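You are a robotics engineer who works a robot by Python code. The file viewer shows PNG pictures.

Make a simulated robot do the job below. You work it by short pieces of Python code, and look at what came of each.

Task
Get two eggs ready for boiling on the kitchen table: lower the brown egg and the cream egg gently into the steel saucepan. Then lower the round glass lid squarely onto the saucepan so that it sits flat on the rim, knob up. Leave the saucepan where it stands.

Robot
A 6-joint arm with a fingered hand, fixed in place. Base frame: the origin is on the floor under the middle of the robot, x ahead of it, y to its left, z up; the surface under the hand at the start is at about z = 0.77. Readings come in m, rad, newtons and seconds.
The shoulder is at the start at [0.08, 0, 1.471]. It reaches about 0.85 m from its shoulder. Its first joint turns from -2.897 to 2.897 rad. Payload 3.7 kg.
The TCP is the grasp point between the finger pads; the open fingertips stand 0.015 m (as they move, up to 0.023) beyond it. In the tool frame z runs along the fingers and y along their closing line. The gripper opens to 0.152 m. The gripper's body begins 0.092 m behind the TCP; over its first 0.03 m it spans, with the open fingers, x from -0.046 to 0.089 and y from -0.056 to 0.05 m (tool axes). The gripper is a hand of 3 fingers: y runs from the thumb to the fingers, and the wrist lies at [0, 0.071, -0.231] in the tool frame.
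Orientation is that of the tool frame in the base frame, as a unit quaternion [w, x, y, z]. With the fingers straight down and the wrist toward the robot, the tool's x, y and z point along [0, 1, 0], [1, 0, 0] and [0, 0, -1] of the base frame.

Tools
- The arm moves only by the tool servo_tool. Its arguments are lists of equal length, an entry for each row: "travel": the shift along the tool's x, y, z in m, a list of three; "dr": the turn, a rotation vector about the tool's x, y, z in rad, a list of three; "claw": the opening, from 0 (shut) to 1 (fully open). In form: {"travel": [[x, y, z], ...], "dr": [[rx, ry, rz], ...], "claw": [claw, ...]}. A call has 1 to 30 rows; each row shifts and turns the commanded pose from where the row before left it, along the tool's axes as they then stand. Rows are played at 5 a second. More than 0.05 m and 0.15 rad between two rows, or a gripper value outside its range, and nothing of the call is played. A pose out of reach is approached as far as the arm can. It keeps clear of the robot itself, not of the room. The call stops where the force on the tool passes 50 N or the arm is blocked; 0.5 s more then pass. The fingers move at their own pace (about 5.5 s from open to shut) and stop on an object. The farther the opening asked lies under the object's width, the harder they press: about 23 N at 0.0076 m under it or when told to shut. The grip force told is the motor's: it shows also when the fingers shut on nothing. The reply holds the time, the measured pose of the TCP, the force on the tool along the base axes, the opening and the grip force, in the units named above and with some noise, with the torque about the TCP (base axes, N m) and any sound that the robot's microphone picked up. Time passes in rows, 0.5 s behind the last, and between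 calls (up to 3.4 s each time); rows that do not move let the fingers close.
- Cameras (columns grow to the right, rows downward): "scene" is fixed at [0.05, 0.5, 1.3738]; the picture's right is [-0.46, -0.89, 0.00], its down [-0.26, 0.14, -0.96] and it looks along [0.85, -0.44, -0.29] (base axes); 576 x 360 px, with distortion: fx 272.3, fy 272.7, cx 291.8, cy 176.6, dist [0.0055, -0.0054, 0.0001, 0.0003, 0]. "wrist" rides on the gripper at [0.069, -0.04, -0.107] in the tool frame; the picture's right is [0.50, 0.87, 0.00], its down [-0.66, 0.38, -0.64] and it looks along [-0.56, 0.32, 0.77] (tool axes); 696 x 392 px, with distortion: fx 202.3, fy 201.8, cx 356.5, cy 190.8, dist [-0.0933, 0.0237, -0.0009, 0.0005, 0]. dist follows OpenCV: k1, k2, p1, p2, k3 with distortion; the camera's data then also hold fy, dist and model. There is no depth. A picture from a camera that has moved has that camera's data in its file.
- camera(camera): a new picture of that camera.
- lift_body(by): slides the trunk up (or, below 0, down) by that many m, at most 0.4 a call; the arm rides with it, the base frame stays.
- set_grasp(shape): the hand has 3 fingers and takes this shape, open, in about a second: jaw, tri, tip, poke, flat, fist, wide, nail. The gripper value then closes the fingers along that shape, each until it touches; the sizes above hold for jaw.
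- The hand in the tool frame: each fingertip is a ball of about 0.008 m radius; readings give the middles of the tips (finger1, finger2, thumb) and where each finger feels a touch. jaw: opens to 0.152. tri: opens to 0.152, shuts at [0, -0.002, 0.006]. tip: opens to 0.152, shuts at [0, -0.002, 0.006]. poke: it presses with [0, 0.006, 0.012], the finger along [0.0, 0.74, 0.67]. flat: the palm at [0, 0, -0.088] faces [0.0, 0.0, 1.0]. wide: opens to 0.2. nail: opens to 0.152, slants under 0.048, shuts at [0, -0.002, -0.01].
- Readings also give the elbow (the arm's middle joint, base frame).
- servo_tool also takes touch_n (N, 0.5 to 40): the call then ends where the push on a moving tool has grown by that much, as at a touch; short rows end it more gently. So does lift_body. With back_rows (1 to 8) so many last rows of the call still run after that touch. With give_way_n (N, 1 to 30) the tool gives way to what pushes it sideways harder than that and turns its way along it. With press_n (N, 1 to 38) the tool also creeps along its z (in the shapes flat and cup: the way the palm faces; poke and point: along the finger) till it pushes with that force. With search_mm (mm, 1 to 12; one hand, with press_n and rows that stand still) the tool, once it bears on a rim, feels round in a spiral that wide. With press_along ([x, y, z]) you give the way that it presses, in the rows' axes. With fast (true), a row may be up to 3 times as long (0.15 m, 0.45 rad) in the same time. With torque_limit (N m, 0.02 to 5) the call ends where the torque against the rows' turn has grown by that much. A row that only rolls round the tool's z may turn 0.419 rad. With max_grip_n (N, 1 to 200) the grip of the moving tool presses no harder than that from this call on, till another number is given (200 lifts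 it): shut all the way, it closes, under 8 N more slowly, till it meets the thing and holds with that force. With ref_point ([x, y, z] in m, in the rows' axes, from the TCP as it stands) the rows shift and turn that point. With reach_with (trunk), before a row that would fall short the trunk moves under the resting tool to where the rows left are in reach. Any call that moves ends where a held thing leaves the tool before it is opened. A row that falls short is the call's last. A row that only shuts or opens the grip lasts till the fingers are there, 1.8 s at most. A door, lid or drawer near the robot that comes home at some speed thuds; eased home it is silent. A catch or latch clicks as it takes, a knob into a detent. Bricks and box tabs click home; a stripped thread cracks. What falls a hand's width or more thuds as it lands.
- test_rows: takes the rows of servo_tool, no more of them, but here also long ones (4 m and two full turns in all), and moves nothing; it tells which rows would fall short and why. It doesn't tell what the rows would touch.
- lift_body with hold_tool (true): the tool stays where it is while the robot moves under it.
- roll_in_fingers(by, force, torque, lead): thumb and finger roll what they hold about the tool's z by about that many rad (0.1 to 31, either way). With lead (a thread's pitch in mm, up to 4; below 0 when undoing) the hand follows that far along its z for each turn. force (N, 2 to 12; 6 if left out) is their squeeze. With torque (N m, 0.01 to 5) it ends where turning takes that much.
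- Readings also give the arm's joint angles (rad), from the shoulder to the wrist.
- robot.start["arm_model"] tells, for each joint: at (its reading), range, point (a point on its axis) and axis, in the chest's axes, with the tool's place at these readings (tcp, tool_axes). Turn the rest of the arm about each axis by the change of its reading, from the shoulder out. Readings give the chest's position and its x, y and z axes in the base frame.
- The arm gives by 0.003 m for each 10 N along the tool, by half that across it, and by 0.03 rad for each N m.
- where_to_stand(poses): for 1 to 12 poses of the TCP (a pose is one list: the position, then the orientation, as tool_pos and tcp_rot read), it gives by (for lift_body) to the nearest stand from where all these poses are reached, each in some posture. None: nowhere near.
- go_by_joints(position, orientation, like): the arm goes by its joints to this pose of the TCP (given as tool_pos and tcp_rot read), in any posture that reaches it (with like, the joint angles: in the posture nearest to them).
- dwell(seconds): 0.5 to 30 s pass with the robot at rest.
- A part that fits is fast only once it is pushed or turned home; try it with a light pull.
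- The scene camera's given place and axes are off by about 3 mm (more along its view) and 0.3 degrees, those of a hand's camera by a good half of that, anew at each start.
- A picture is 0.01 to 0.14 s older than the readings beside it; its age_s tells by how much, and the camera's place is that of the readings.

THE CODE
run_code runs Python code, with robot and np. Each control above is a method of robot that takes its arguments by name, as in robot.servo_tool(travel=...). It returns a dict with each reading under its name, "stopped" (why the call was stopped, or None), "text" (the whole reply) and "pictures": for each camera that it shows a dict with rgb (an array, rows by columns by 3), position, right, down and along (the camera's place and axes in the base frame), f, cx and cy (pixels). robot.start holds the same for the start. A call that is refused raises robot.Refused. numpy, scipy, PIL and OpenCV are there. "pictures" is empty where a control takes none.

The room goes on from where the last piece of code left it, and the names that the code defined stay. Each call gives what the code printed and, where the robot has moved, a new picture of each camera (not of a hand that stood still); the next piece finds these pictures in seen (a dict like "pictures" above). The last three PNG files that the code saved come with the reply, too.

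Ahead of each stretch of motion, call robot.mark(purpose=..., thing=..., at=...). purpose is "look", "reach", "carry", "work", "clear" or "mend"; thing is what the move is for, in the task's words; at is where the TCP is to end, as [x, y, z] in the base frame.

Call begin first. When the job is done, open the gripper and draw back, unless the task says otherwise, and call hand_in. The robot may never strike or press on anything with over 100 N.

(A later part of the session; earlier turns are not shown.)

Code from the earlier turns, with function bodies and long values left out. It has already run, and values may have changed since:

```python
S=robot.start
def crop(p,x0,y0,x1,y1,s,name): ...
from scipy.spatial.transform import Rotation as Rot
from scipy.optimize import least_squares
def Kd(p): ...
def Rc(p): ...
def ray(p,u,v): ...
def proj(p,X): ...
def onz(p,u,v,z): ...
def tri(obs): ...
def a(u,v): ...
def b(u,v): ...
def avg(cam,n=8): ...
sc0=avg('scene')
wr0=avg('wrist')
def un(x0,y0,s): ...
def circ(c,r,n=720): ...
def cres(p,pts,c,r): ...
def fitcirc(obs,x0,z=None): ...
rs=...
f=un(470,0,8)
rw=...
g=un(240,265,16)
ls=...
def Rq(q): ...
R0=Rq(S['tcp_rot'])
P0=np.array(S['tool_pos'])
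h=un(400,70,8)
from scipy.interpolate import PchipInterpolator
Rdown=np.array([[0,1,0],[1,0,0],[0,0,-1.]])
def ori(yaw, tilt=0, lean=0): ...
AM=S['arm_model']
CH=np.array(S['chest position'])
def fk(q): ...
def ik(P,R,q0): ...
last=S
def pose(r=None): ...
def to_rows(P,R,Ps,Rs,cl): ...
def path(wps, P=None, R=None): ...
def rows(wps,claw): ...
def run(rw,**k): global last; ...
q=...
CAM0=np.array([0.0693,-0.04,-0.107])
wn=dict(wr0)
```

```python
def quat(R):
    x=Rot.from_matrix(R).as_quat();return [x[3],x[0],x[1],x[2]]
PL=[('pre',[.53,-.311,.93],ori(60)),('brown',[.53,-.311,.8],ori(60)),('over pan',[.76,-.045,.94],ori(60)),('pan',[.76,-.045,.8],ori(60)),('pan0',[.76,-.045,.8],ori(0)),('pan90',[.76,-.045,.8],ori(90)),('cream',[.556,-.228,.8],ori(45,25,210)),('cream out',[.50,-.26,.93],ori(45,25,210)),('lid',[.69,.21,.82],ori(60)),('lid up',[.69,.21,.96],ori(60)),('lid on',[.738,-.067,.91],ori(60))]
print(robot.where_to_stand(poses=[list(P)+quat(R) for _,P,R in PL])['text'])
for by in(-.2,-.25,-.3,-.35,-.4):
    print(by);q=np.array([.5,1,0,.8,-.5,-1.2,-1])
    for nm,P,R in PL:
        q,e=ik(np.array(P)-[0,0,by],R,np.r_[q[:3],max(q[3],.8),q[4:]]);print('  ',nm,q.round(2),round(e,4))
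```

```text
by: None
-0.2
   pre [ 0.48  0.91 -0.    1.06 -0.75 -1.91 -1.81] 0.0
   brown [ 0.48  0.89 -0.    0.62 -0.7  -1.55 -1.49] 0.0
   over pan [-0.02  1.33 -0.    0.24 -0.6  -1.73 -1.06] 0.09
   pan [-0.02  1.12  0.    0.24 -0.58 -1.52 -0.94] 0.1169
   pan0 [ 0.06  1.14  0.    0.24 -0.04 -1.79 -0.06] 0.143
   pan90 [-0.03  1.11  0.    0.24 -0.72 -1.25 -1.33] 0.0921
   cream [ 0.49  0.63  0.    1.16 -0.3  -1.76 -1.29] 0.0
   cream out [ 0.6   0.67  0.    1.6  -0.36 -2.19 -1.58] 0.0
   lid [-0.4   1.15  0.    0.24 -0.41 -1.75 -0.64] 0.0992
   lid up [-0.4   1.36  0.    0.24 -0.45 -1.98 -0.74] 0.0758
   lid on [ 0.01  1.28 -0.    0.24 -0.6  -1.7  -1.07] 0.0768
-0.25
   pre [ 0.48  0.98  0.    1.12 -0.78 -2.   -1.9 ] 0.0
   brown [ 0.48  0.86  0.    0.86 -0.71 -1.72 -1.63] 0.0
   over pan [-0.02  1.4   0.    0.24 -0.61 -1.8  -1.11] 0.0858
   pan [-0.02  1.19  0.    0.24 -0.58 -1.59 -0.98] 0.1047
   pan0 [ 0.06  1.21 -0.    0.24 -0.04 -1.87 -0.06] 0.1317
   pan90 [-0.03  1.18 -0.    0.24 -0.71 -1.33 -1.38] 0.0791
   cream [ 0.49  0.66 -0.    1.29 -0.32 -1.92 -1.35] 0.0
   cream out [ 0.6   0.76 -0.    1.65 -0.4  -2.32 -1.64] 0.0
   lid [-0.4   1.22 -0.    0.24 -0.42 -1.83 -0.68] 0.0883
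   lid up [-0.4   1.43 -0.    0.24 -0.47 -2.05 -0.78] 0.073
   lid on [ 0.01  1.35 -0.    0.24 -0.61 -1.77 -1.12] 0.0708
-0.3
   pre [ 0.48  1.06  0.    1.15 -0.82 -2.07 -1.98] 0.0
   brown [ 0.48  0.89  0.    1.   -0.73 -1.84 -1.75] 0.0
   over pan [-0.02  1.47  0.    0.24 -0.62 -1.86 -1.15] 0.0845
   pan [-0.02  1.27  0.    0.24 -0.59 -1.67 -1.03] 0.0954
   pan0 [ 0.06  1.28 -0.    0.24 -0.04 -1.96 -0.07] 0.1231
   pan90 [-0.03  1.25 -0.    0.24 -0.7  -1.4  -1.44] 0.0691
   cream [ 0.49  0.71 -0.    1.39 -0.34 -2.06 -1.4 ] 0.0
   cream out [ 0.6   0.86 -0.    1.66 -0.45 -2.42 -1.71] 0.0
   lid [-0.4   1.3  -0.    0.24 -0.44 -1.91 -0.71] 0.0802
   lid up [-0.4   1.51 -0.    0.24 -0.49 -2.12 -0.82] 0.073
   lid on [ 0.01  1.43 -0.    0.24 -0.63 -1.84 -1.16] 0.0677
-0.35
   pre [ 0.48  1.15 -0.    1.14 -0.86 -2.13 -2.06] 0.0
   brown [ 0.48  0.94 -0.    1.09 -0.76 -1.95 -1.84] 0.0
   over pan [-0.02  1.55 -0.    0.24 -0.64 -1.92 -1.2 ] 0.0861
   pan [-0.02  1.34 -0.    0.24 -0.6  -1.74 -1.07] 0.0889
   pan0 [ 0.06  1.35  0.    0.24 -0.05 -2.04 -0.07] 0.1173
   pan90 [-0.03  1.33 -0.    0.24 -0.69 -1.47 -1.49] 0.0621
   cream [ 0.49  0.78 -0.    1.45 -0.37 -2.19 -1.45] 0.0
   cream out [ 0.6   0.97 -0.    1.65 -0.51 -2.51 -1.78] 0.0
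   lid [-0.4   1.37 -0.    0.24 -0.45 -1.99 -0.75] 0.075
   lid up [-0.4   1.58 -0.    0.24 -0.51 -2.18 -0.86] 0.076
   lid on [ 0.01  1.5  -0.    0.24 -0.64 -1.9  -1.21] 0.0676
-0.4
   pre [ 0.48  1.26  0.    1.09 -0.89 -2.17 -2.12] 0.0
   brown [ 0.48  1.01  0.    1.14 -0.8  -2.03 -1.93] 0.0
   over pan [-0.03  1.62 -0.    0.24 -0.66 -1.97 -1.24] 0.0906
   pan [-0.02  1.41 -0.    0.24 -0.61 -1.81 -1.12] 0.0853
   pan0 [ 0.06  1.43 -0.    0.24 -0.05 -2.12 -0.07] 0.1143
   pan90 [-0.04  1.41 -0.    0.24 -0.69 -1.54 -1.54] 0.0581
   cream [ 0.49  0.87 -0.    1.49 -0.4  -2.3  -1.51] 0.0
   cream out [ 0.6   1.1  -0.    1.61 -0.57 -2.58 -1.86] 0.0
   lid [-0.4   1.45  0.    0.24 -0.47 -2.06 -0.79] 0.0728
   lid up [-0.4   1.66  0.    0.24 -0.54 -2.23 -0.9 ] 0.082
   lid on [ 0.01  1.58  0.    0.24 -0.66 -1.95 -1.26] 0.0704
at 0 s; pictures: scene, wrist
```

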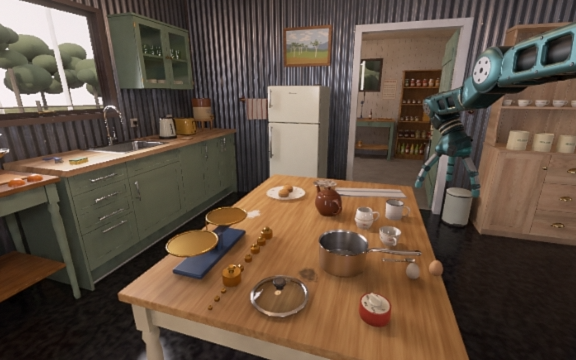

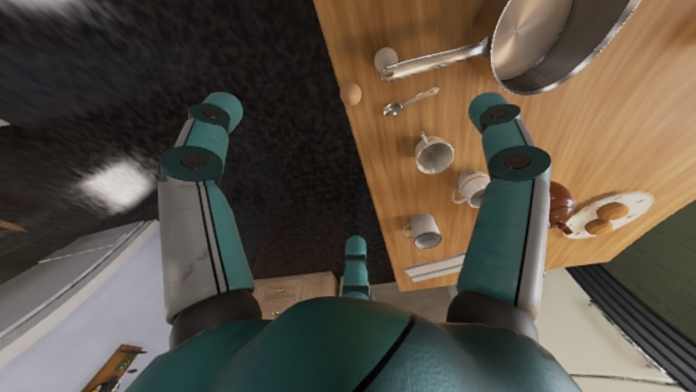

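```python
RG=np.array(AM['range'])
def ikk(P,R,by,sgn):
    q,e=ik(np.array(P,float)-[0,0,by],R,np.array([-np.arctan2(P[1],P[0]-.08),1.2,0,.9,0,-1.2,-2.4*sgn]));return q,e
for by in(-.33,-.4):
  for yaw in(135,150,165,180,-150,-165,-180,-195):
    print(by,yaw)
    for nm,P in[('pre',[.53,-.311,.93]),('brown',[.53,-.311,.8]),('cream',[.556,-.228,.8]),('over pan',[.738,-.067,.94]),('pan',[.738,-.067,.8]),('lid',[.69,.21,.82]),('lid up',[.69,.21,.94])]:
        q,e=ikk(P,ori(yaw),by,np.sign(yaw));print('   %-9s'%nm,q.round(2),round(e,4),'' if np.all((q>=RG[:,0]-1e-3)&(q<=RG[:,1]+1e-3)) else 'LIMIT')
```

```text
-0.33 135
   pre       [ 0.58  0.94  0.    1.58 -0.14 -1.83 -3.02] 0.0 LIMIT
   brown     [ 0.58  0.7  -0.    1.51 -0.13 -1.52 -2.98] 0.0 
   cream     [ 0.4   0.66  0.    1.6  -0.25 -1.59 -2.84] 0.0 
   over pan  [ 0.03  1.52  0.    0.24 -0.48 -1.24 -2.35] 0.0014 
   pan       [ 0.03  1.29  0.    0.24 -0.54 -1.03 -2.22] 0.0087 
   lid       [-0.43  1.32 -0.    0.24 -0.67 -1.31 -1.83] 0.013 
   lid up    [-0.43  1.52 -0.    0.24 -0.65 -1.48 -1.95] 0.0084 
-0.33 150
   pre       [ 0.62  0.94 -0.    1.58  0.06 -1.83 -3.2 ] 0.0 LIMIT
   brown     [ 0.62  0.7  -0.    1.52  0.06 -1.52 -3.22] 0.0 LIMIT
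   cream     [ 0.44  0.65  0.    1.62 -0.06 -1.57 -3.07] 0.0 LIMIT
   over pan  [ 0.05  1.37 -0.    0.58 -0.31 -1.32 -2.69] 0.0 
   pan       [ 0.05  1.29 -0.    0.24 -0.38 -0.91 -2.53] 0.0004 
   lid       [-0.42  1.32 -0.    0.24 -0.6  -1.17 -2.07] 0.0003 
   lid up    [-0.42  1.4  -0.    0.51 -0.55 -1.47 -2.27] 0.0 
-0.33 165
   pre       [ 0.65  0.95 -0.    1.56  0.26 -1.84 -3.38] 0.0 LIMIT
   brown     [ 0.65  0.71  0.    1.49  0.25 -1.54 -3.46] 0.0 LIMIT
   cream     [ 0.48  0.65  0.    1.61  0.14 -1.58 -3.31] 0.0 LIMIT
   over pan  [ 0.08  1.33  0.    0.68 -0.12 -1.32 -2.97] 0.0 
   pan       [ 0.08  1.17 -0.    0.5  -0.14 -0.99 -2.93] 0.0 
   lid       [-0.4   1.14 -0.    0.65 -0.43 -1.23 -2.45] 0.0 
   lid up    [-0.4   1.3  -0.    0.74 -0.41 -1.46 -2.56] 0.0 
-0.33 180
   pre       [ 0.69  0.97  0.    1.5   0.44 -1.87 -3.56] 0.0 LIMIT
   brown     [ 0.69  0.74  0.    1.44  0.42 -1.6  -3.69] 0.0 LIMIT
   cream     [ 0.51  0.67 -0.    1.58  0.32 -1.61 -3.54] 0.0 LIMIT
   over pan  [ 0.11  1.32 -0.    0.69  0.08 -1.32 -3.25] 0.0 LIMIT
   pan       [ 0.11  1.16  0.    0.52  0.09 -0.99 -3.28] 0.0 LIMIT
   lid       [-0.37  1.08 -0.    0.78 -0.25 -1.2  -2.76] 0.0 
   lid up    [-0.37  1.26 -0.    0.85 -0.24 -1.44 -2.82] 0.0 
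-0.33 -150
   pre       [ 0.73  1.04  0.    1.32  0.73 -1.99  2.33] 0.0 
   brown     [ 0.73  0.83  0.    1.25  0.67 -1.77  2.13] 0.0 
   cream     [ 0.57  0.74 -0.    1.43  0.62 -1.76  2.3 ] 0.0 
   over pan  [ 0.17  1.47 -0.    0.34  0.45 -1.27  2.43] 0.0 
   pan       [ 0.17  1.29 -0.    0.24  0.51 -1.    2.28] 0.0067 
   lid       [-0.31  1.07  0.    0.81  0.15 -1.19  2.92] 0.0 
   lid up    [-0.31  1.24  0.    0.88  0.14 -1.44  2.96] 0.0 
-0.33 -165
   pre       [ 0.71  1.   -0.    1.42  0.6  -1.92  2.53] 0.0 
   brown     [ 0.71  0.78 -0.    1.35  0.56 -1.67  2.36] 0.0 
   cream     [ 0.54  0.7   0.    1.52  0.49 -1.68  2.52] 0.0 
   over pan  [ 0.14  1.36 -0.    0.61  0.27 -1.32  2.76] 0.0 
   pan       [ 0.14  1.23  0.    0.36  0.31 -0.96  2.64] 0.0 
   lid       [-0.34  1.06  0.    0.82 -0.05 -1.19  3.22] 0.0 LIMIT
   lid up    [-0.34  1.24  0.    0.89 -0.05 -1.43  3.21] 0.0 LIMIT
-0.33 -180
   pre       [ 0.69  0.97 -0.    1.5   0.44 -1.87  2.72] 0.0 
   brown     [ 0.69  0.74 -0.    1.44  0.42 -1.6   2.59] 0.0 
   cream     [ 0.51  0.67  0.    1.58  0.32 -1.61  2.75] 0.0 
   over pan  [ 0.11  1.32 -0.    0.69  0.08 -1.32  3.03] 0.0 LIMIT
   pan       [ 0.11  1.16  0.    0.52  0.09 -0.99  3.01] 0.0 LIMIT
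   lid       [-0.37  1.08 -0.    0.78 -0.25 -1.2   3.52] 0.0 LIMIT
   lid up    [-0.37  1.26 -0.    0.85 -0.24 -1.44  3.46] 0.0 LIMIT
-0.33 -195
   pre       [ 0.65  0.95  0.    1.56  0.26 -1.84  2.9 ] 0.0 
   brown     [ 0.65  0.71  0.    1.49  0.25 -1.54  2.83] 0.0 
   cream     [ 0.48  0.65  0.    1.61  0.14 -1.58  2.98] 0.0 
   over pan  [ 0.08  1.33  0.    0.68 -0.12 -1.32  3.31] 0.0 LIMIT
   pan       [ 0.08  1.17  0.    0.5  -0.14 -0.99  3.36] 0.0 LIMIT
   lid       [-0.4   1.14 -0.    0.65 -0.43 -1.23  3.83] 0.0 LIMIT
   lid up    [-0.4   1.3   0.    0.74 -0.41 -1.46  3.72] 0.0 LIMIT
-0.4 135
   pre       [ 0.58  1.11 -0.    1.53 -0.14 -1.95 -3.03] 0.0 LIMIT
   brown     [ 0.58  0.82 -0.    1.57 -0.13 -1.7  -3.  ] 0.0 
   cream     [ 0.4   0.78  0.    1.65 -0.25 -1.77 -2.89] 0.0 
   over pan  [ 0.03  1.63  0.    0.24 -0.47 -1.33 -2.4 ] 0.0072 
   pan       [ 0.03  1.4  -0.    0.24 -0.51 -1.14 -2.29] 0.0019 
   lid       [-0.43  1.44  0.    0.24 -0.66 -1.41 -1.9 ] 0.0081 
   lid up    [-0.43  1.63  0.    0.24 -0.65 -1.55 -2.01] 0.0141 
-0.4 150
   pre       [ 0.62  1.1  -0.    1.54  0.06 -1.94 -3.19] 0.0 LIMIT
   brown     [ 0.62  0.82  0.    1.57  0.06 -1.7  -3.21] 0.0 LIMIT
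   cream     [ 0.44  0.78 -0.    1.68 -0.06 -1.76 -3.08] 0.0 LIMIT
   over pan  [ 0.05  1.58  0.    0.36 -0.31 -1.31 -2.69] 0.0 
   pan       [ 0.05  1.26 -0.    0.57 -0.32 -1.2  -2.65] 0.0 
   lid       [-0.42  1.31 -0.    0.52 -0.56 -1.4  -2.22] 0.0 
   lid up    [-0.42  1.63 -0.    0.24 -0.55 -1.43 -2.24] 0.0016 
-0.4 165
   pre       [ 0.65  1.11 -0.    1.51  0.27 -1.95 -3.35] 0.0 LIMIT
   brown     [ 0.65  0.83 -0.    1.55  0.25 -1.72 -3.41] 0.0 LIMIT
   cream     [ 0.48  0.78 -0.    1.67  0.14 -1.76 -3.28] 0.0 LIMIT
   over pan  [ 0.08  1.5  -0.    0.54 -0.12 -1.36 -2.98] 0.0 
   pan       [ 0.08  1.21  0.    0.67 -0.12 -1.2  -2.96] 0.0 
   lid       [-0.4   1.21 -0.    0.74 -0.41 -1.39 -2.53] 0.0 
   lid up    [-0.4   1.47  0.    0.62 -0.41 -1.51 -2.58] 0.0 
-0.4 180
   pre       [ 0.69  1.13 -0.    1.46  0.46 -1.97 -3.51] 0.0 LIMIT
   brown     [ 0.69  0.85 -0.    1.5   0.43 -1.76 -3.62] 0.0 LIMIT
   cream     [ 0.51  0.79  0.    1.64  0.33 -1.79 -3.48] 0.0 LIMIT
   over pan  [ 0.11  1.5  -0.    0.55  0.08 -1.36 -3.25] 0.0 LIMIT
   pan       [ 0.11  1.21 -0.    0.68  0.08 -1.19 -3.26] 0.0 LIMIT
   lid       [-0.37  1.17 -0.    0.85 -0.24 -1.36 -2.8 ] 0.0 
   lid up    [-0.37  1.42  0.    0.75 -0.24 -1.51 -2.84] 0.0 
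-0.4 -150
   pre       [ 0.73  1.2   0.    1.27  0.77 -2.06  2.4 ] 0.0 LIMIT
   brown     [ 0.73  0.93 -0.    1.31  0.7  -1.9   2.24] 0.0 
   cream     [ 0.57  0.85 -0.    1.49  0.65 -1.9   2.41] 0.0 
   over pan  [ 0.17  1.63 -0.    0.24  0.44 -1.31  2.46] 0.0052 
   pan       [ 0.17  1.38 -0.    0.29  0.47 -1.14  2.37] 0.0 
   lid       [-0.31  1.15  0.    0.88  0.14 -1.35  2.94] 0.0 
   lid up    [-0.31  1.4  -0.    0.79  0.14 -1.5   2.97] 0.0 
-0.4 -165
   pre       [ 0.71  1.16 -0.    1.38  0.63 -2.01  2.59] 0.0 LIMIT
   brown     [ 0.71  0.89 -0.    1.42  0.58 -1.82  2.45] 0.0 
   cream     [ 0.54  0.82 -0.    1.58  0.5  -1.83  2.61] 0.0 
   over pan  [ 0.14  1.55  0.    0.43  0.26 -1.33  2.76] 0.0 
   pan       [ 0.14  1.24  0.    0.6   0.28 -1.2   2.72] 0.0 
   lid       [-0.34  1.15  0.    0.9  -0.05 -1.35  3.21] 0.0 LIMIT
   lid up    [-0.34  1.39  0.    0.8  -0.05 -1.5   3.2 ] 0.0 LIMIT
-0.4 -180
   pre       [ 0.69  1.13 -0.    1.46  0.46 -1.97  2.77] 0.0 
   brown     [ 0.69  0.85  0.    1.5   0.43 -1.76  2.66] 0.0 
   cream     [ 0.51  0.79 -0.    1.64  0.33 -1.79  2.81] 0.0 
   over pan  [ 0.11  1.5  -0.    0.55  0.08 -1.36  3.04] 0.0 LIMIT
   pan       [ 0.11  1.21  0.    0.68  0.08 -1.19  3.02] 0.0 LIMIT
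   lid       [-0.37  1.17  0.    0.85 -0.24 -1.36  3.48] 0.0 LIMIT
   lid up    [-0.37  1.42 -0.    0.75 -0.24 -1.51  3.45] 0.0 LIMIT
-0.4 -195
   pre       [ 0.65  1.11 -0.    1.51  0.27 -1.95  2.94] 0.0 
   brown     [ 0.65  0.83  0.    1.55  0.25 -1.72  2.87] 0.0 
   cream     [ 0.48  0.78 -0.    1.67  0.14 -1.76  3.  ] 0.0 
   over pan  [ 0.08  1.5  -0.    0.54 -0.12 -1.36  3.3 ] 0.0 LIMIT
   pan       [ 0.08  1.21 -0.    0.67 -0.12 -1.2   3.32] 0.0 LIMIT
   lid       [-0.4   1.21  0.    0.74 -0.41 -1.39  3.76] 0.0 LIMIT
   lid up    [-0.4   1.47  0.    0.62 -0.41 -1.51  3.7 ] 0.0 LIMIT
at 0 s; pictures: none, as the robot has not moved
```

```python
def ss(t): return t*t*(3-2*t)
print('near edge',[onz(sc0,u,v,.77).round(3) for u,v in[(120,294),a(0,925),a(330,1015)]])
for nm,s_,w_ in[('brown',a(1236,586),b(125,376)),('cream',a(1097,605),b(264,240)),('hole',a(1125,490),b(278,296))]: print(nm,tri([(sc0,*s_),(wn,*w_)]))
n=26;t=np.arange(1,n+1)/n
def trap(t,k=.2):
    v=1/(1-k);return np.where(t<k,v*t*t/(2*k),np.where(t>1-k,1-v*(1-t)**2/(2*k),v*(t-k/2)))
Pp=np.array([0.531,-0.311,0.93])
Ps=[P0+(Pp-P0)*ss(x) for x in t];Rs=[ori(-168*y) for y in trap(t)]
q=np.array(AM['at']);q[3]=.3
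for p_,r_ in zip(Ps,Rs):
    q[3]=max(q[3],.35);q,e=ik(p_,r_,q);print(p_.round(3),q.round(2),round(e,4))
rw1=to_rows(P0,R0,Ps,Rs,np.clip(1-t*0.7,0.5,1))
print(robot.test_rows(**rw1)['text'])
```

```text
near edge [array([0.929, 0.651, 0.77 ]), array([0.656, 0.376, 0.77 ]), array([0.544, 0.264, 0.77 ])]
brown (array([ 0.53118707, -0.31041311,  0.80195522]), [array([1.2, 0.3]), array([ 1.88, -0.08])])
cream (array([ 0.55711361, -0.22809632,  0.79925771]), [array([1.29, 0.54]), array([2.33, 0.06])])
hole (array([ 0.56056621, -0.23985303,  0.86831042]), [array([0.9 , 0.37]), array([1.86, 0.09])])
[ 0.526 -0.287  1.11 ] [ 0.51  1.2  -0.    0.36 -0.38 -2.16 -0.61] 0.0
[ 0.526 -0.287  1.107] [ 0.51  1.25  0.    0.24 -0.34 -2.1  -0.54] 0.0006
[ 0.526 -0.288  1.104] [ 0.52  1.24 -0.    0.24 -0.3  -2.11 -0.47] 0.003
[ 0.527 -0.288  1.099] [ 0.53  1.24  0.    0.24 -0.24 -2.12 -0.37] 0.006
[ 0.527 -0.289  1.093] [ 0.55  1.23  0.    0.24 -0.16 -2.13 -0.25] 0.0092
[ 0.527 -0.29   1.086] [ 0.56  1.22  0.    0.24 -0.06 -2.12 -0.1 ] 0.0121
[ 0.527 -0.291  1.078] [ 0.58  1.21  0.    0.24  0.03 -2.11  0.04] 0.0143
[ 0.527 -0.292  1.07 ] [ 0.6   1.19  0.    0.24  0.12 -2.08  0.18] 0.016
[ 0.528 -0.293  1.061] [ 0.62  1.18  0.    0.24  0.21 -2.05  0.32] 0.017
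[ 0.528 -0.295  1.051] [ 0.63  1.16  0.    0.24  0.29 -2.    0.45] 0.0174
[ 0.528 -0.296  1.041] [ 0.65  1.15  0.    0.24  0.36 -1.95  0.57] 0.0173
[ 0.528 -0.297  1.031] [ 0.67  1.13  0.    0.24  0.43 -1.88  0.68] 0.0166
[ 0.529 -0.299  1.02 ] [ 0.68  1.11  0.    0.24  0.49 -1.81  0.79] 0.0153
[ 0.529 -0.3    1.01 ] [ 0.69  1.09  0.    0.24  0.54 -1.74  0.89] 0.0136
[ 0.529 -0.302  1.   ] [ 0.7   1.07  0.    0.24  0.59 -1.66  0.99] 0.0115
[ 0.529 -0.303  0.99 ] [ 0.71  1.05  0.    0.24  0.63 -1.58  1.08] 0.009
[ 0.53  -0.304  0.98 ] [ 0.72  1.03  0.    0.24  0.67 -1.49  1.17] 0.0062
[ 0.53  -0.306  0.971] [ 0.73  1.01  0.    0.24  0.7  -1.4   1.26] 0.003
[ 0.53  -0.307  0.962] [ 0.73  0.96  0.    0.31  0.72 -1.34  1.38] 0.0
[ 0.53  -0.308  0.954] [ 0.73  0.86  0.    0.49  0.72 -1.31  1.55] 0.0
[ 0.531 -0.309  0.947] [ 0.73  0.8   0.    0.59  0.71 -1.24  1.68] 0.0
[ 0.531 -0.309  0.941] [ 0.72  0.76  0.    0.65  0.69 -1.18  1.8 ] 0.0
[ 0.531 -0.31   0.937] [ 0.72  0.74  0.    0.69  0.66 -1.12  1.89] 0.0
[ 0.531 -0.311  0.933] [ 0.71  0.72  0.    0.7   0.65 -1.08  1.96] 0.0
[ 0.531 -0.311  0.931] [ 0.71  0.71  0.    0.71  0.63 -1.06  1.99] 0.0
[ 0.531 -0.311  0.93 ] [ 0.71  0.71  0.    0.72  0.63 -1.05  2.01] 0.0
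would fall short: row 3, 4, 5, 6, 7, 9, 11, 13, 16 (row 3: joint 3, 5 at its end (1 is at the shoulder); short by 0.004 m and 0.07 rad; another posture of the arm reaches the last pose; with reach_with the robot looks for a place from which the rows are in reach)
fingertips at the last pose, as now bent (base frame): [[0.506, -0.391, 0.924], [0.475, -0.248, 0.924], [0.614, -0.293, 0.924]]
at 0 s; pictures: scene, wrist
```

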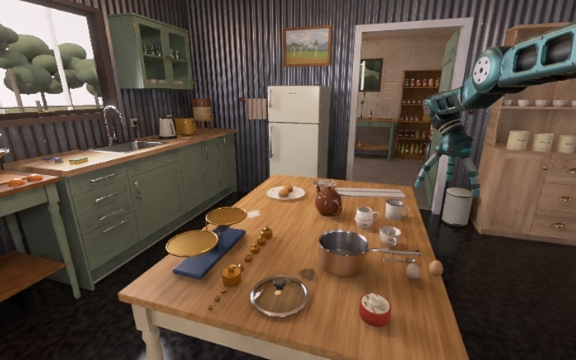

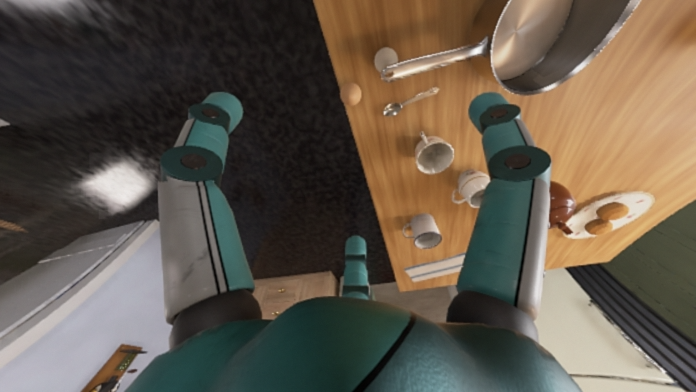

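```python
qe=q.copy();qs=np.array(AM['at'])
Ps=[];Rs=[]
for x in trap(t):
    p_,r_,_=fk(qs+(qe-qs)*x);Ps.append(p_);Rs.append(r_)
    print(p_.round(3),'tilt',round(np.degrees(np.arccos(-r_[2,2])),1),'low tip',round(min((p_+r_@f_)[2] for f_ in S['fingertips']),3))
rw1=to_rows(P0,R0,Ps,Rs,np.clip(1-t*0.7,0.5,1))
print(max(np.linalg.norm(d) for d in rw1['dr']))
print(robot.test_rows(**rw1)['text'])
```

```text
[ 0.528 -0.287  1.109] tilt 0.5 low tip 1.102
[ 0.531 -0.29   1.105] tilt 1.9 low tip 1.097
[ 0.535 -0.296  1.099] tilt 4.1 low tip 1.088
[ 0.541 -0.303  1.09 ] tilt 7.2 low tip 1.075
[ 0.548 -0.312  1.08 ] tilt 11.0 low tip 1.061
[ 0.555 -0.322  1.07 ] tilt 14.9 low tip 1.044
[ 0.56  -0.332  1.06 ] tilt 18.6 low tip 1.03
[ 0.564 -0.341  1.051] tilt 21.7 low tip 1.016
[ 0.566 -0.349  1.042] tilt 24.4 low tip 1.003
[ 0.566 -0.356  1.034] tilt 26.6 low tip 0.991
[ 0.565 -0.362  1.025] tilt 28.3 low tip 0.98
[ 0.562 -0.367  1.017] tilt 29.3 low tip 0.97
[ 0.558 -0.37   1.009] tilt 29.8 low tip 0.961
[ 0.554 -0.371  1.   ] tilt 29.6 low tip 0.953
[ 0.549 -0.371  0.991] tilt 28.8 low tip 0.946
[ 0.544 -0.369  0.982] tilt 27.4 low tip 0.94
[ 0.54  -0.366  0.973] tilt 25.4 low tip 0.934
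[ 0.535 -0.361  0.965] tilt 22.8 low tip 0.93
[ 0.532 -0.354  0.956] tilt 19.7 low tip 0.926
[ 0.529 -0.346  0.949] tilt 16.0 low tip 0.924
[ 0.528 -0.336  0.942] tilt 11.8 low tip 0.922
[ 0.528 -0.327  0.937] tilt 7.8 low tip 0.922
[ 0.529 -0.32   0.933] tilt 4.5 low tip 0.922
[ 0.53  -0.315  0.931] tilt 2.0 low tip 0.923
[ 0.531 -0.312  0.93 ] tilt 0.5 low tip 0.923
code9:6: RuntimeWarning: invalid value encountered in arccos
  print(p_.round(3),'tilt',round(np.degrees(np.arccos(-r_[2,2])),1),'low tip',round(min((p_+r_@f_)[2] for f_ in S['fingertips']),3))
[ 0.531 -0.311  0.93 ] tilt nan low tip 0.923
0.1625887803859249
every row is in reach
fingertips at the last pose, as now bent (base frame): [[0.506, -0.391, 0.924], [0.475, -0.248, 0.924], [0.614, -0.293, 0.924]]
at 0 s; pictures: scene, wrist
```

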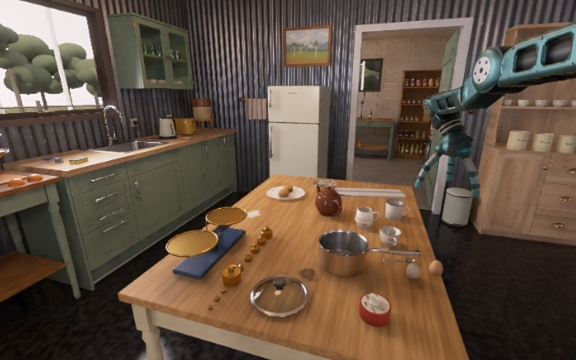

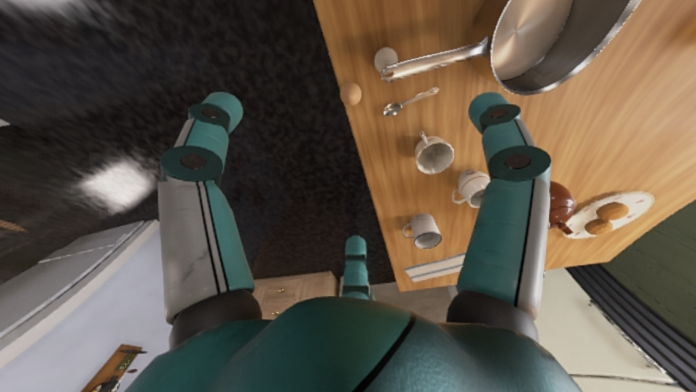

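```python
n=30;t=np.arange(1,n+1)/n
Ps=[];Rs=[]
for x in trap(t):
    p_,r_,_=fk(qs+(qe-qs)*x);Ps.append(p_);Rs.append(Rot.from_matrix(r_).as_matrix())
rw1=to_rows(P0,R0,Ps,Rs,np.clip(1-t*0.7,0.48,1))
print(robot.test_rows(**rw1)['text'])
robot.mark(purpose='reach',thing='brown egg',at=Pp.tolist())
r1=run(rw1)
print(r1['pictures'].keys())
```

```text
every row is in reach
fingertips at the last pose, as now bent (base frame): [[0.506, -0.391, 0.925], [0.475, -0.248, 0.925], [0.614, -0.293, 0.925]]
stopped: None
clock: 6.4
tool_pos: [0.5321, -0.3113, 0.9295]
tcp_rot: [-0.001, 0.779, -0.627, -0.001]
wrist_force: [0.2, -0.1, 0.0]
ft_torque: [0.04, 0.02, -0.03]
grip_width: 0.0726
grip_force: 0.1
shape: jaw
fingertips: [[0.0397, 0.0214, 0.0064], [-0.0387, 0.0224, 0.0064], [0.0002, -0.0453, 0.0063]]
joint angles: [0.707, 0.712, 0.0, 0.707, 0.634, -1.049, 2.004]
elbow: [0.2711, -0.1618, 1.2336]
joints allow a turn about the tool's z of: [0.698, -0.349]
trunk travel left (down, up): [-0.831, 0.009]
chest position: [0.0, 0.0002, 1.4702]
chest axes: [[1.0, 0.0, 0.0], [0.0, 1.0, 0.0001], [0.0, -0.0001, 1.0]]
dict_keys([])
at 6 s; pictures: scene, wrist
```

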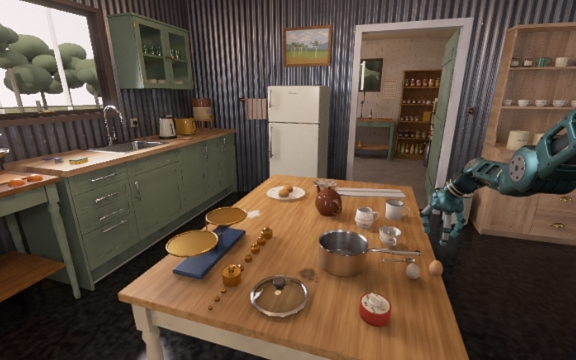

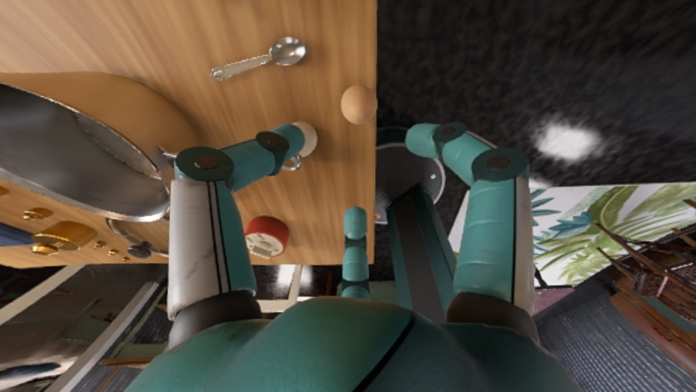

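```python
sc1=avg('scene',5);wr1=avg('wrist',5)
P1,R1=pose(r1)
print('given cam in tool',R1.T@(wr1['position']-P1), Rc(wr1)@R1, Rc(wr0)@R0)
crop(wr1,265,75,395,185,10,'a.png')
crop(sc1,395,160,495,290,9,'b.png')
crop(wr1,0,50,300,280,5,'c.png')
```

```text
given cam in tool [ 0.06777078 -0.03980316 -0.10737891] [[ 4.98672756e-01  8.66802460e-01  1.34178157e-04]
 [-6.63186087e-01  3.81577180e-01 -6.43953647e-01]
 [-5.58246943e-01  3.20976006e-01  7.65175316e-01]] [[ 5.00324377e-01  8.65893693e-01  6.00000000e-04]
 [-6.61859409e-01  3.82935872e-01 -6.44300000e-01]
 [-5.58145449e-01  3.21989219e-01  7.64700000e-01]]
at 6 s; pictures: a.png, b.png, c.png
```

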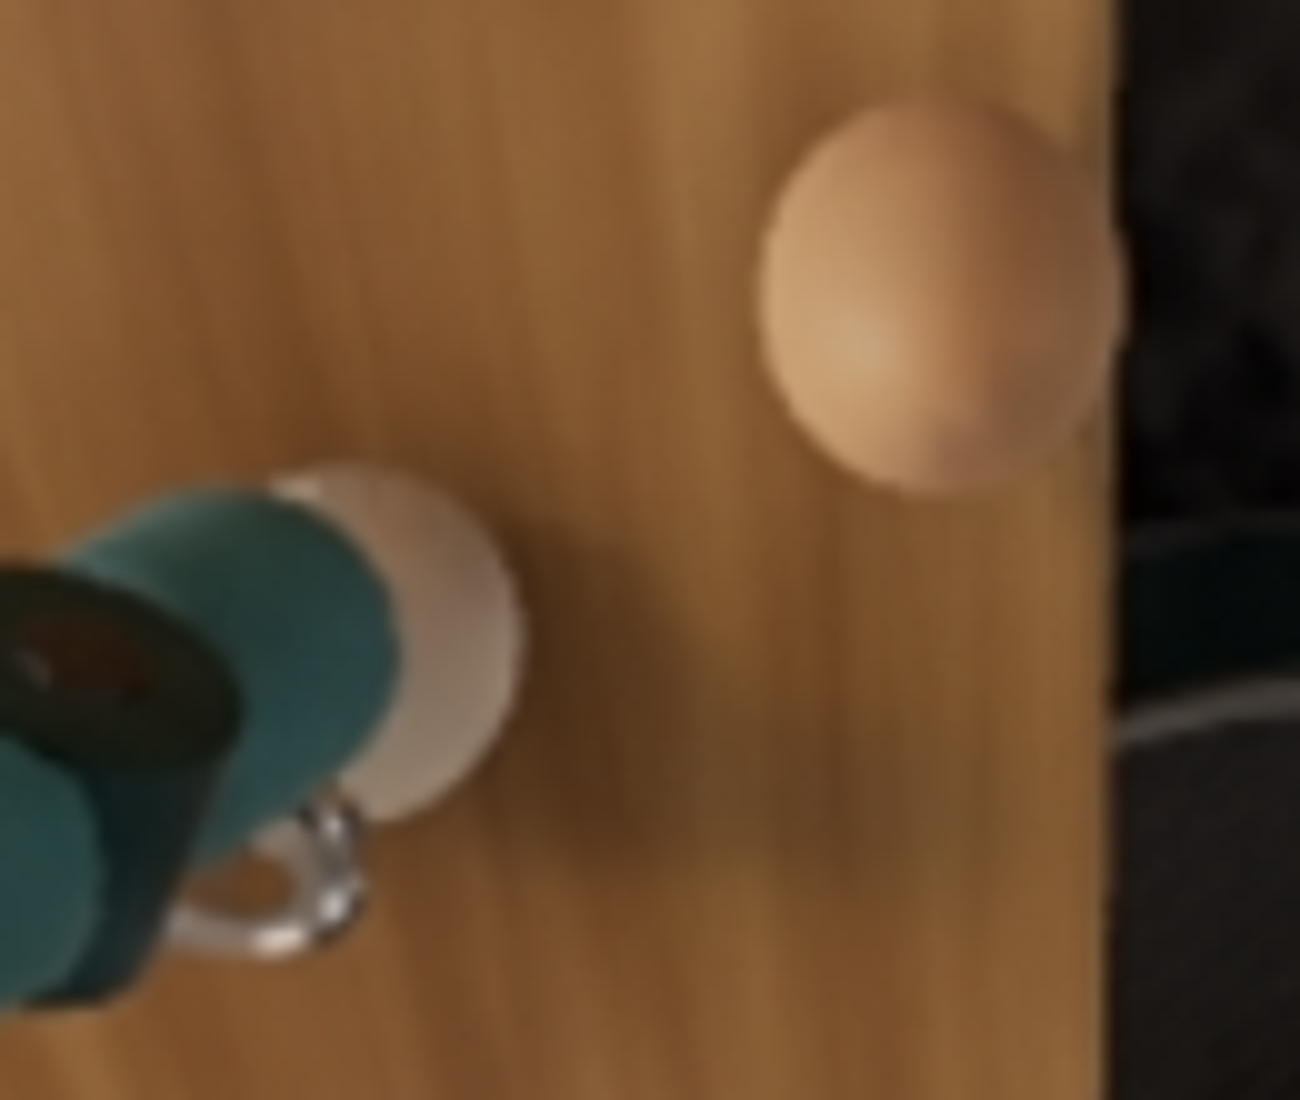

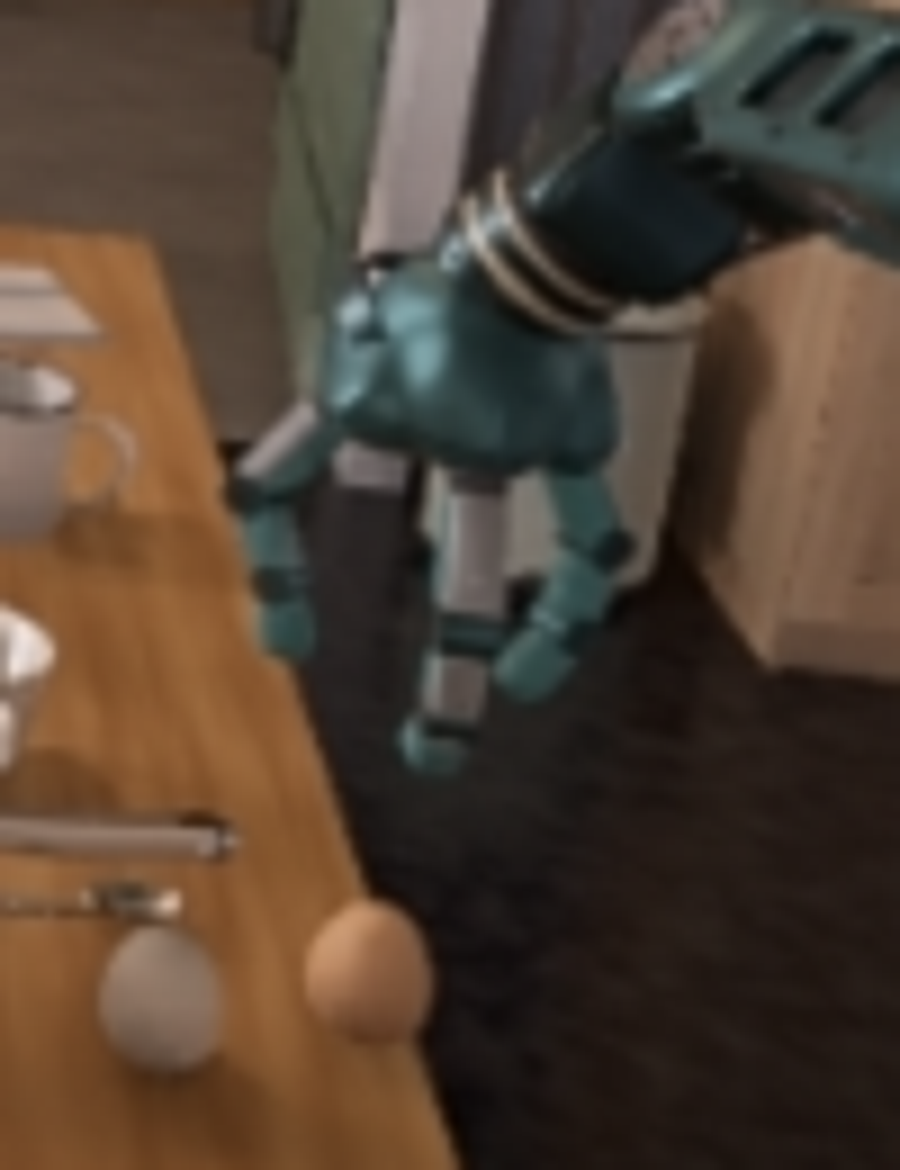

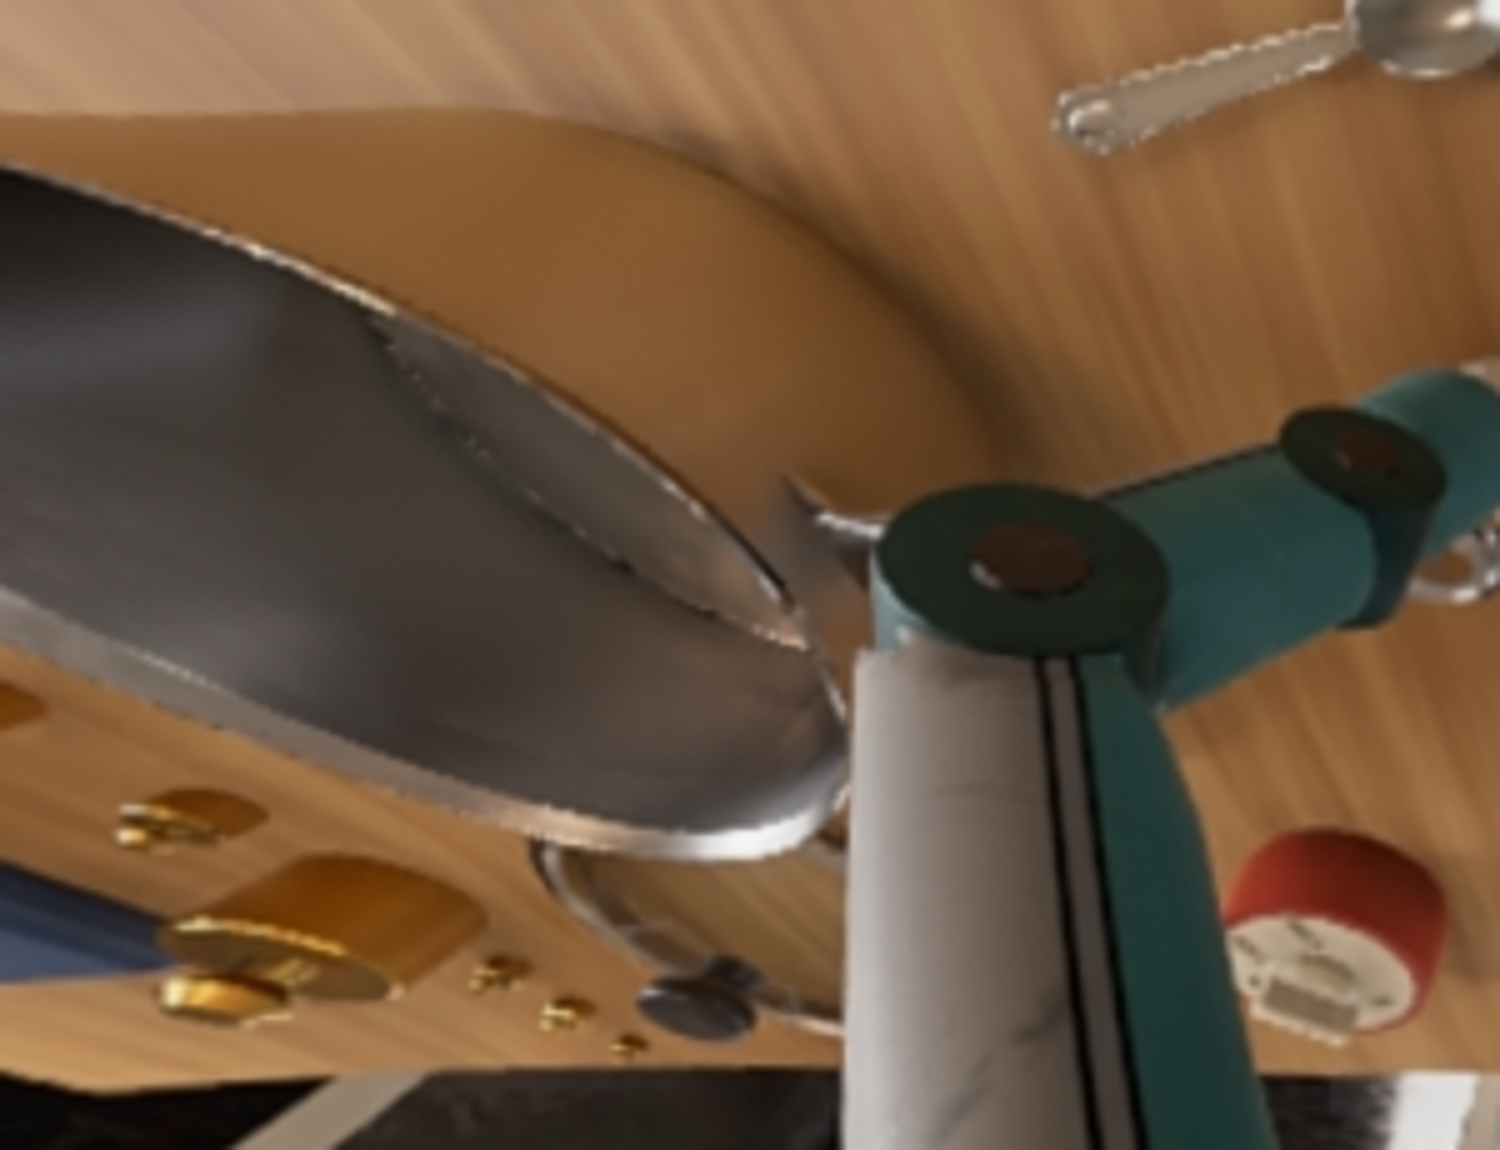

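```python
RCT=(Rc(wr1)@R1+Rc(wr0)@R0)/2
def nom(p,P,R):
    w=dict(p);w['position']=P+R@CAM0;return w
wn1=nom(wr1,P1,R1)
f1=un(265,75,10);f0=un(330,35,12);fs=un(395,245,20);fc=un(0,50,5)
for tag,A,B in[('given',wr0,wr1),('nominal',wn,wn1)]:
    print(tag)
    for nm,s_,w0,w1 in[('brown',fs(820,462),f0(252,712),f1(942,295)),('cream',fs(356,524),f0(675,302),f1(355,641)),('hole',fs(455,135),f0(712,470),f1(240,882)),('spoon end',a(917,541),b(479,356),fc(1055,128)),('spoon tip',a(1112,541),f0(642,945),(306.5,46))]:
        print(nm,tri([(A,*w0),(B,*w1)])[0].round(4),tri([(sc0,*s_),(A,*w0),(B,*w1)]))
    rw1_=[fc(*q) for q in[(5,162),(200,222),(390,302),(560,398),(700,510),(795,605),(848,720),(835,810),(740,860),(600,855),(400,803),(200,730),(5,640)]]
    print('rim',fitcirc([(A,rw),(B,rw1_)],[0.73,-0.06,0.86,0.09]),fitcirc([(sc0,rs),(A,rw),(B,rw1_)],[0.73,-0.06,0.86,0.09]))
    print('knob',tri([(sc0,*g(632,255)),(B,*fc(695,1013))]))
wt=dict(wr1,position=CAM0,right=RCT[0],down=RCT[1],along=RCT[2])
def onx(u,v,x):
    r=ray(wt,u,v);return CAM0+r*(x-CAM0[0])/r[0]
fo=un(140,70,3)
for x in(.009,.011,.013):
    print(x,'open knuckle',onx(*fo(160,274),x).round(4),'outer',onx(*fo(62,275),x).round(4),'distal',onx(*fo(210,129),x).round(4))
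    print(x,'now knuckle',onx(*fc(1030,560),x).round(4),'outer',onx(*fc(875,560),x).round(4),'distal',onx(*fc(1367,452),x).round(4))
print(proj(wt,np.array(r1['fingertips'])),f1(235,650))
```

```text
given
brown [ 0.5329 -0.316   0.7867] (array([ 0.5348458 , -0.31546514,  0.79513393]), [array([0.93, 0.63]), array([1.32, 1.31]), array([-0.75,  1.56])])
cream [ 0.5603 -0.2295  0.7857] (array([ 0.56131513, -0.23096249,  0.79335044]), [array([0.7 , 0.79]), array([1.24, 1.71]), array([-0.33,  1.6 ])])
hole [ 0.5627 -0.2413  0.8623] (array([ 0.56324386, -0.2420213 ,  0.86561662]), [array([0.36, 0.48]), array([0.69, 1.07]), array([-0.35,  1.11])])
spoon end [ 0.6915 -0.2162  0.7647] (array([ 0.68858457, -0.21814723,  0.7686341 ]), [array([-0.71, -0.36]), array([-0.64,  0.75]), array([1.9 , 1.39])])
spoon tip [ 0.6167 -0.3205  0.7692] (array([ 0.61766238, -0.31950609,  0.77499662]), [array([1.17, 0.71]), array([0.99, 0.74]), array([-2.06,  0.63])])
rim (array([ 0.739 , -0.0674,  0.8606,  0.0905]), np.float64(0.71)) (array([ 0.7391, -0.0673,  0.8605,  0.0904]), np.float64(0.6))
knob (array([0.6929716 , 0.20845601, 0.82262557]), [array([0.2 , 0.45]), array([-0.91,  0.27])])
nominal
brown [ 0.5315 -0.3169  0.7808] (array([ 0.53413681, -0.31618681,  0.79413896]), [array([1.21, 0.93]), array([2.15, 2.04]), array([-0.4 ,  2.57])])
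cream [ 0.5592 -0.2296  0.7816] (array([ 0.56062583, -0.23160217,  0.79237154]), [array([0.96, 1.09]), array([2.18, 2.46]), array([0.21, 2.37])])
hole [ 0.5616 -0.2414  0.8592] (array([ 0.56252536, -0.24257285,  0.86461931]), [array([0.61, 0.81]), array([1.8 , 1.89]), array([0.42, 2.03])])
spoon end [ 0.6913 -0.2166  0.7615] (array([ 0.68808853, -0.2188831 ,  0.76749199]), [array([-0.5 , -0.08]), array([0.19, 1.51]), array([2.84, 2.32])])
spoon tip [ 0.6166 -0.3215  0.7632] (array([ 0.61707171, -0.32030553,  0.77392738]), [array([1.41, 0.98]), array([1.76, 1.47]), array([-1.43,  1.87])])
rim (array([ 0.7366, -0.07  ,  0.8607,  0.0895]), np.float64(1.31)) (array([ 0.7371, -0.0692,  0.8601,  0.0897]), np.float64(1.11))
knob (array([0.69373181, 0.20808276, 0.82189145]), [array([0.21, 0.47]), array([-0.95,  0.29])])
0.009 open knuckle [ 0.009  -0.0729 -0.048 ] outer [ 0.009  -0.0799 -0.0537] distal [ 0.009  -0.0851 -0.0146]
0.009 now knuckle [ 0.009  -0.0696 -0.0458] outer [ 0.009  -0.0769 -0.0515] distal [ 0.009  -0.0543 -0.0133]
0.011 open knuckle [ 0.011  -0.0718 -0.0499] outer [ 0.011  -0.0786 -0.0554] distal [ 0.011  -0.0837 -0.0177]
0.011 now knuckle [ 0.011  -0.0686 -0.0479] outer [ 0.011  -0.0757 -0.0533] distal [ 0.011  -0.0539 -0.0164]
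0.013 open knuckle [ 0.013  -0.0707 -0.0519] outer [ 0.013  -0.0773 -0.0572] distal [ 0.013  -0.0822 -0.0207]
0.013 now knuckle [ 0.013  -0.0676 -0.0499] outer [ 0.013  -0.0744 -0.0552] distal [ 0.013  -0.0534 -0.0195]
[[418.91060677 142.26990313]
 [356.69020807 217.75184516]
 [293.4295625  143.69291371]] (288.05, 139.55)
at 6 s; pictures: none, as the robot has not moved
```

```python
PC=np.array([0.739,-0.0673]);ZR=0.8605;ZT=0.768
f=un(470,0,8)
def rz(obs):
    s=least_squares(lambda x:np.concatenate([cres(p,pts,[*PC,x[0]],x[1]) for p,pts in obs]),[.85,.083],diff_step=1e-4);return s.x.round(4),np.std(s.fun)
print('lip inner',rz([(wr0,[f(*q) for q in[(1280,5),(1170,185),(1000,395),(800,580),(580,700),(440,735)]]),(wr1,[fc(*q) for q in[(5,585),(200,682),(400,762),(600,820),(740,830),(815,790)]])]))
print('floor edge r',[np.linalg.norm(onz(wr0,*f(*q),0.772)[:2]-PC).round(4) for q in[(825,5),(740,230),(600,445),(420,595),(260,640)]])
def finger(w):
    rt=w/2+0.011
    rd=rt+np.interp(w,[0,0.0726,0.152],[0.014,0.0066,-0.0033]);zd=0.006-np.sqrt(0.0236**2-(rd-rt)**2)
    B=np.array([0.040,-0.096]);D=np.array([rd,zd]);L1,L2=0.056,0.0346
    d=np.linalg.norm(D-B);a_=(L1**2-L2**2+d*d)/(2*d);h_=np.sqrt(max(L1**2-a_**2,0));e=(D-B)/d
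    Kn=B+a_*e+h_*np.array([e[1],-e[0]]);return B,Kn,D,np.array([rt,0.006])
print(finger(.152),finger(.0726),finger(.043),finger(.054),sep='\n')
def hand(w):
    J=finger(w);pts=[];rad=[]
    for az in(30,150,270):
        c,s=np.cos(np.radians(az)),np.sin(np.radians(az))
        for i in range(3):
            for u in np.linspace(0,1,6):
                r,z=J[i]+(J[i+1]-J[i])*u;pts.append([r*c,r*s,z]);rad.append([.0135,.012,.011][i])
    for az in range(0,360,20):
        for r in(0,.02,.04): pts.append([r*np.cos(np.radians(az)),r*np.sin(np.radians(az)),-.103]);rad.append(.015)
    pts.append([.069,-.04,-.11]);rad.append(.022)
    return np.array(pts),np.array(rad)
def d_pan(X):
    r=np.linalg.norm(X[:,:2]-PC,axis=1);z=X[:,2]
    return np.hypot(r-0.085,np.maximum(z-ZR+.002,0))-.002
def d_egg(X,c):
    Y=X-c;Y[:,2]-=np.clip(Y[:,2],-.003,.009);return np.linalg.norm(Y,axis=1)-.0218
HA=np.array([0.563,-0.242,0.865]);HB=np.array([0.66,-0.146,0.846])
def d_handle(X):
    e=(HB-HA)/np.linalg.norm(HB-HA);l=np.cross([0,0,1],e);l/=np.linalg.norm(l);n_=np.cross(e,l);Y=X-HA
    return np.hypot(np.maximum(np.hypot(np.minimum(Y@e,0),Y@l)-.008,0),Y@n_)-.006
def place(c,R,w):
    pts,rad=hand(w);return (pts-[0,0,.006])@R.T+c,rad
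ZE=0.797
for yaw,tilt,lean in[(-168,0,0),(-168,15,192),(-168,20,192),(-168,20,170),(-168,25,170),(-168,15,250),(-168,15,230),(-168,20,240)]:
    R=ori(yaw,tilt,lean);print(yaw,tilt,lean,'ik',*[np.round(x,2) for x in ikk([*PC,.80],R,-.36,-1)])
    out=[]
    for az in range(-90,270,30):
        best=0
        for d in np.arange(0,.06,.002):
            c=np.r_[PC+d*np.array([np.cos(np.radians(az)),np.sin(np.radians(az))]),ZE];X,rad=place(c,R,.054)
            if (d_pan(X)-rad).min()>.004:best=d
        out.append((az,int(round(best*1000))))
    print('   ',out)
```

```text
lip inner (array([0.856 , 0.0819]), np.float64(0.5496400311879497))
floor edge r [np.float64(0.0836), np.float64(0.0825), np.float64(0.0834), np.float64(0.0833), np.float64(0.0813)]
(array([ 0.04 , -0.096]), array([ 0.07165088, -0.04980236]), array([ 0.0837    , -0.01736814]), array([0.087, 0.006]))
(array([ 0.04 , -0.096]), array([ 0.06871842, -0.04792452]), array([ 0.0539    , -0.01665833]), array([0.0473, 0.006 ]))
(array([ 0.04 , -0.096]), array([ 0.06142757, -0.04426163]), array([ 0.04211708, -0.01555161]), array([0.0325, 0.006 ]))
(array([ 0.04 , -0.096]), array([ 0.06442749, -0.04560855]), array([ 0.04649587, -0.01601773]), array([0.038, 0.006]))
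-168 0 0 ik [ 0.14  1.21 -0.    0.52  0.25 -1.08  2.75] 0.0
    [(-90, 0), (-60, 0), (-30, 0), (0, 0), (30, 0), (60, 0), (90, 0), (120, 0), (150, 0), (180, 0), (210, 0), (240, 0)]
-168 15 192 ik [ 0.17  0.9  -0.    1.1   0.35 -1.1   2.75] 0.0
    [(-90, 0), (-60, 0), (-30, 0), (0, 0), (30, 0), (60, 0), (90, 0), (120, 0), (150, 0), (180, 0), (210, 0), (240, 0)]
-168 20 192 ik [ 0.19  0.83  0.    1.2   0.39 -1.06  2.73] 0.0
    [(-90, 0), (-60, 0), (-30, 0), (0, 0), (30, 0), (60, 0), (90, 0), (120, 0), (150, 0), (180, 0), (210, 0), (240, 0)]
-168 20 170 ik [ 0.13  0.82 -0.    1.24  0.24 -1.06  2.74] 0.0
    [(-90, 0), (-60, 0), (-30, 0), (0, 22), (30, 0), (60, 0), (90, 0), (120, 0), (150, 0), (180, 0), (210, 0), (240, 0)]
-168 25 170 ik [ 0.13  0.75  0.    1.33  0.25 -0.99  2.72] 0.0
    [(-90, 0), (-60, 0), (-30, 0), (0, 28), (30, 0), (60, 0), (90, 0), (120, 0), (150, 0), (180, 0), (210, 0), (240, 0)]
-168 15 250 ik [ 0.24  1.12  0.    0.65  0.55 -1.1   2.7 ] 0.0
    [(-90, 0), (-60, 0), (-30, 0), (0, 0), (30, 0), (60, 12), (90, 0), (120, 0), (150, 0), (180, 0), (210, 0), (240, 0)]
-168 15 230 ik [ 0.23  1.01 -0.    0.88  0.5  -1.12  2.73] 0.0
    [(-90, 0), (-60, 0), (-30, 0), (0, 0), (30, 0), (60, 0), (90, 0), (120, 0), (150, 0), (180, 0), (210, 0), (240, 0)]
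-168 20 240 ik [ 0.26  1.03 -0.    0.82  0.62 -1.1   2.7 ] 0.0
    [(-90, 0), (-60, 0), (-30, 0), (0, 0), (30, 0), (60, 20), (90, 0), (120, 0), (150, 0), (180, 0), (210, 0), (240, 0)]
at 6 s; pictures: none, as the robot has not moved
```

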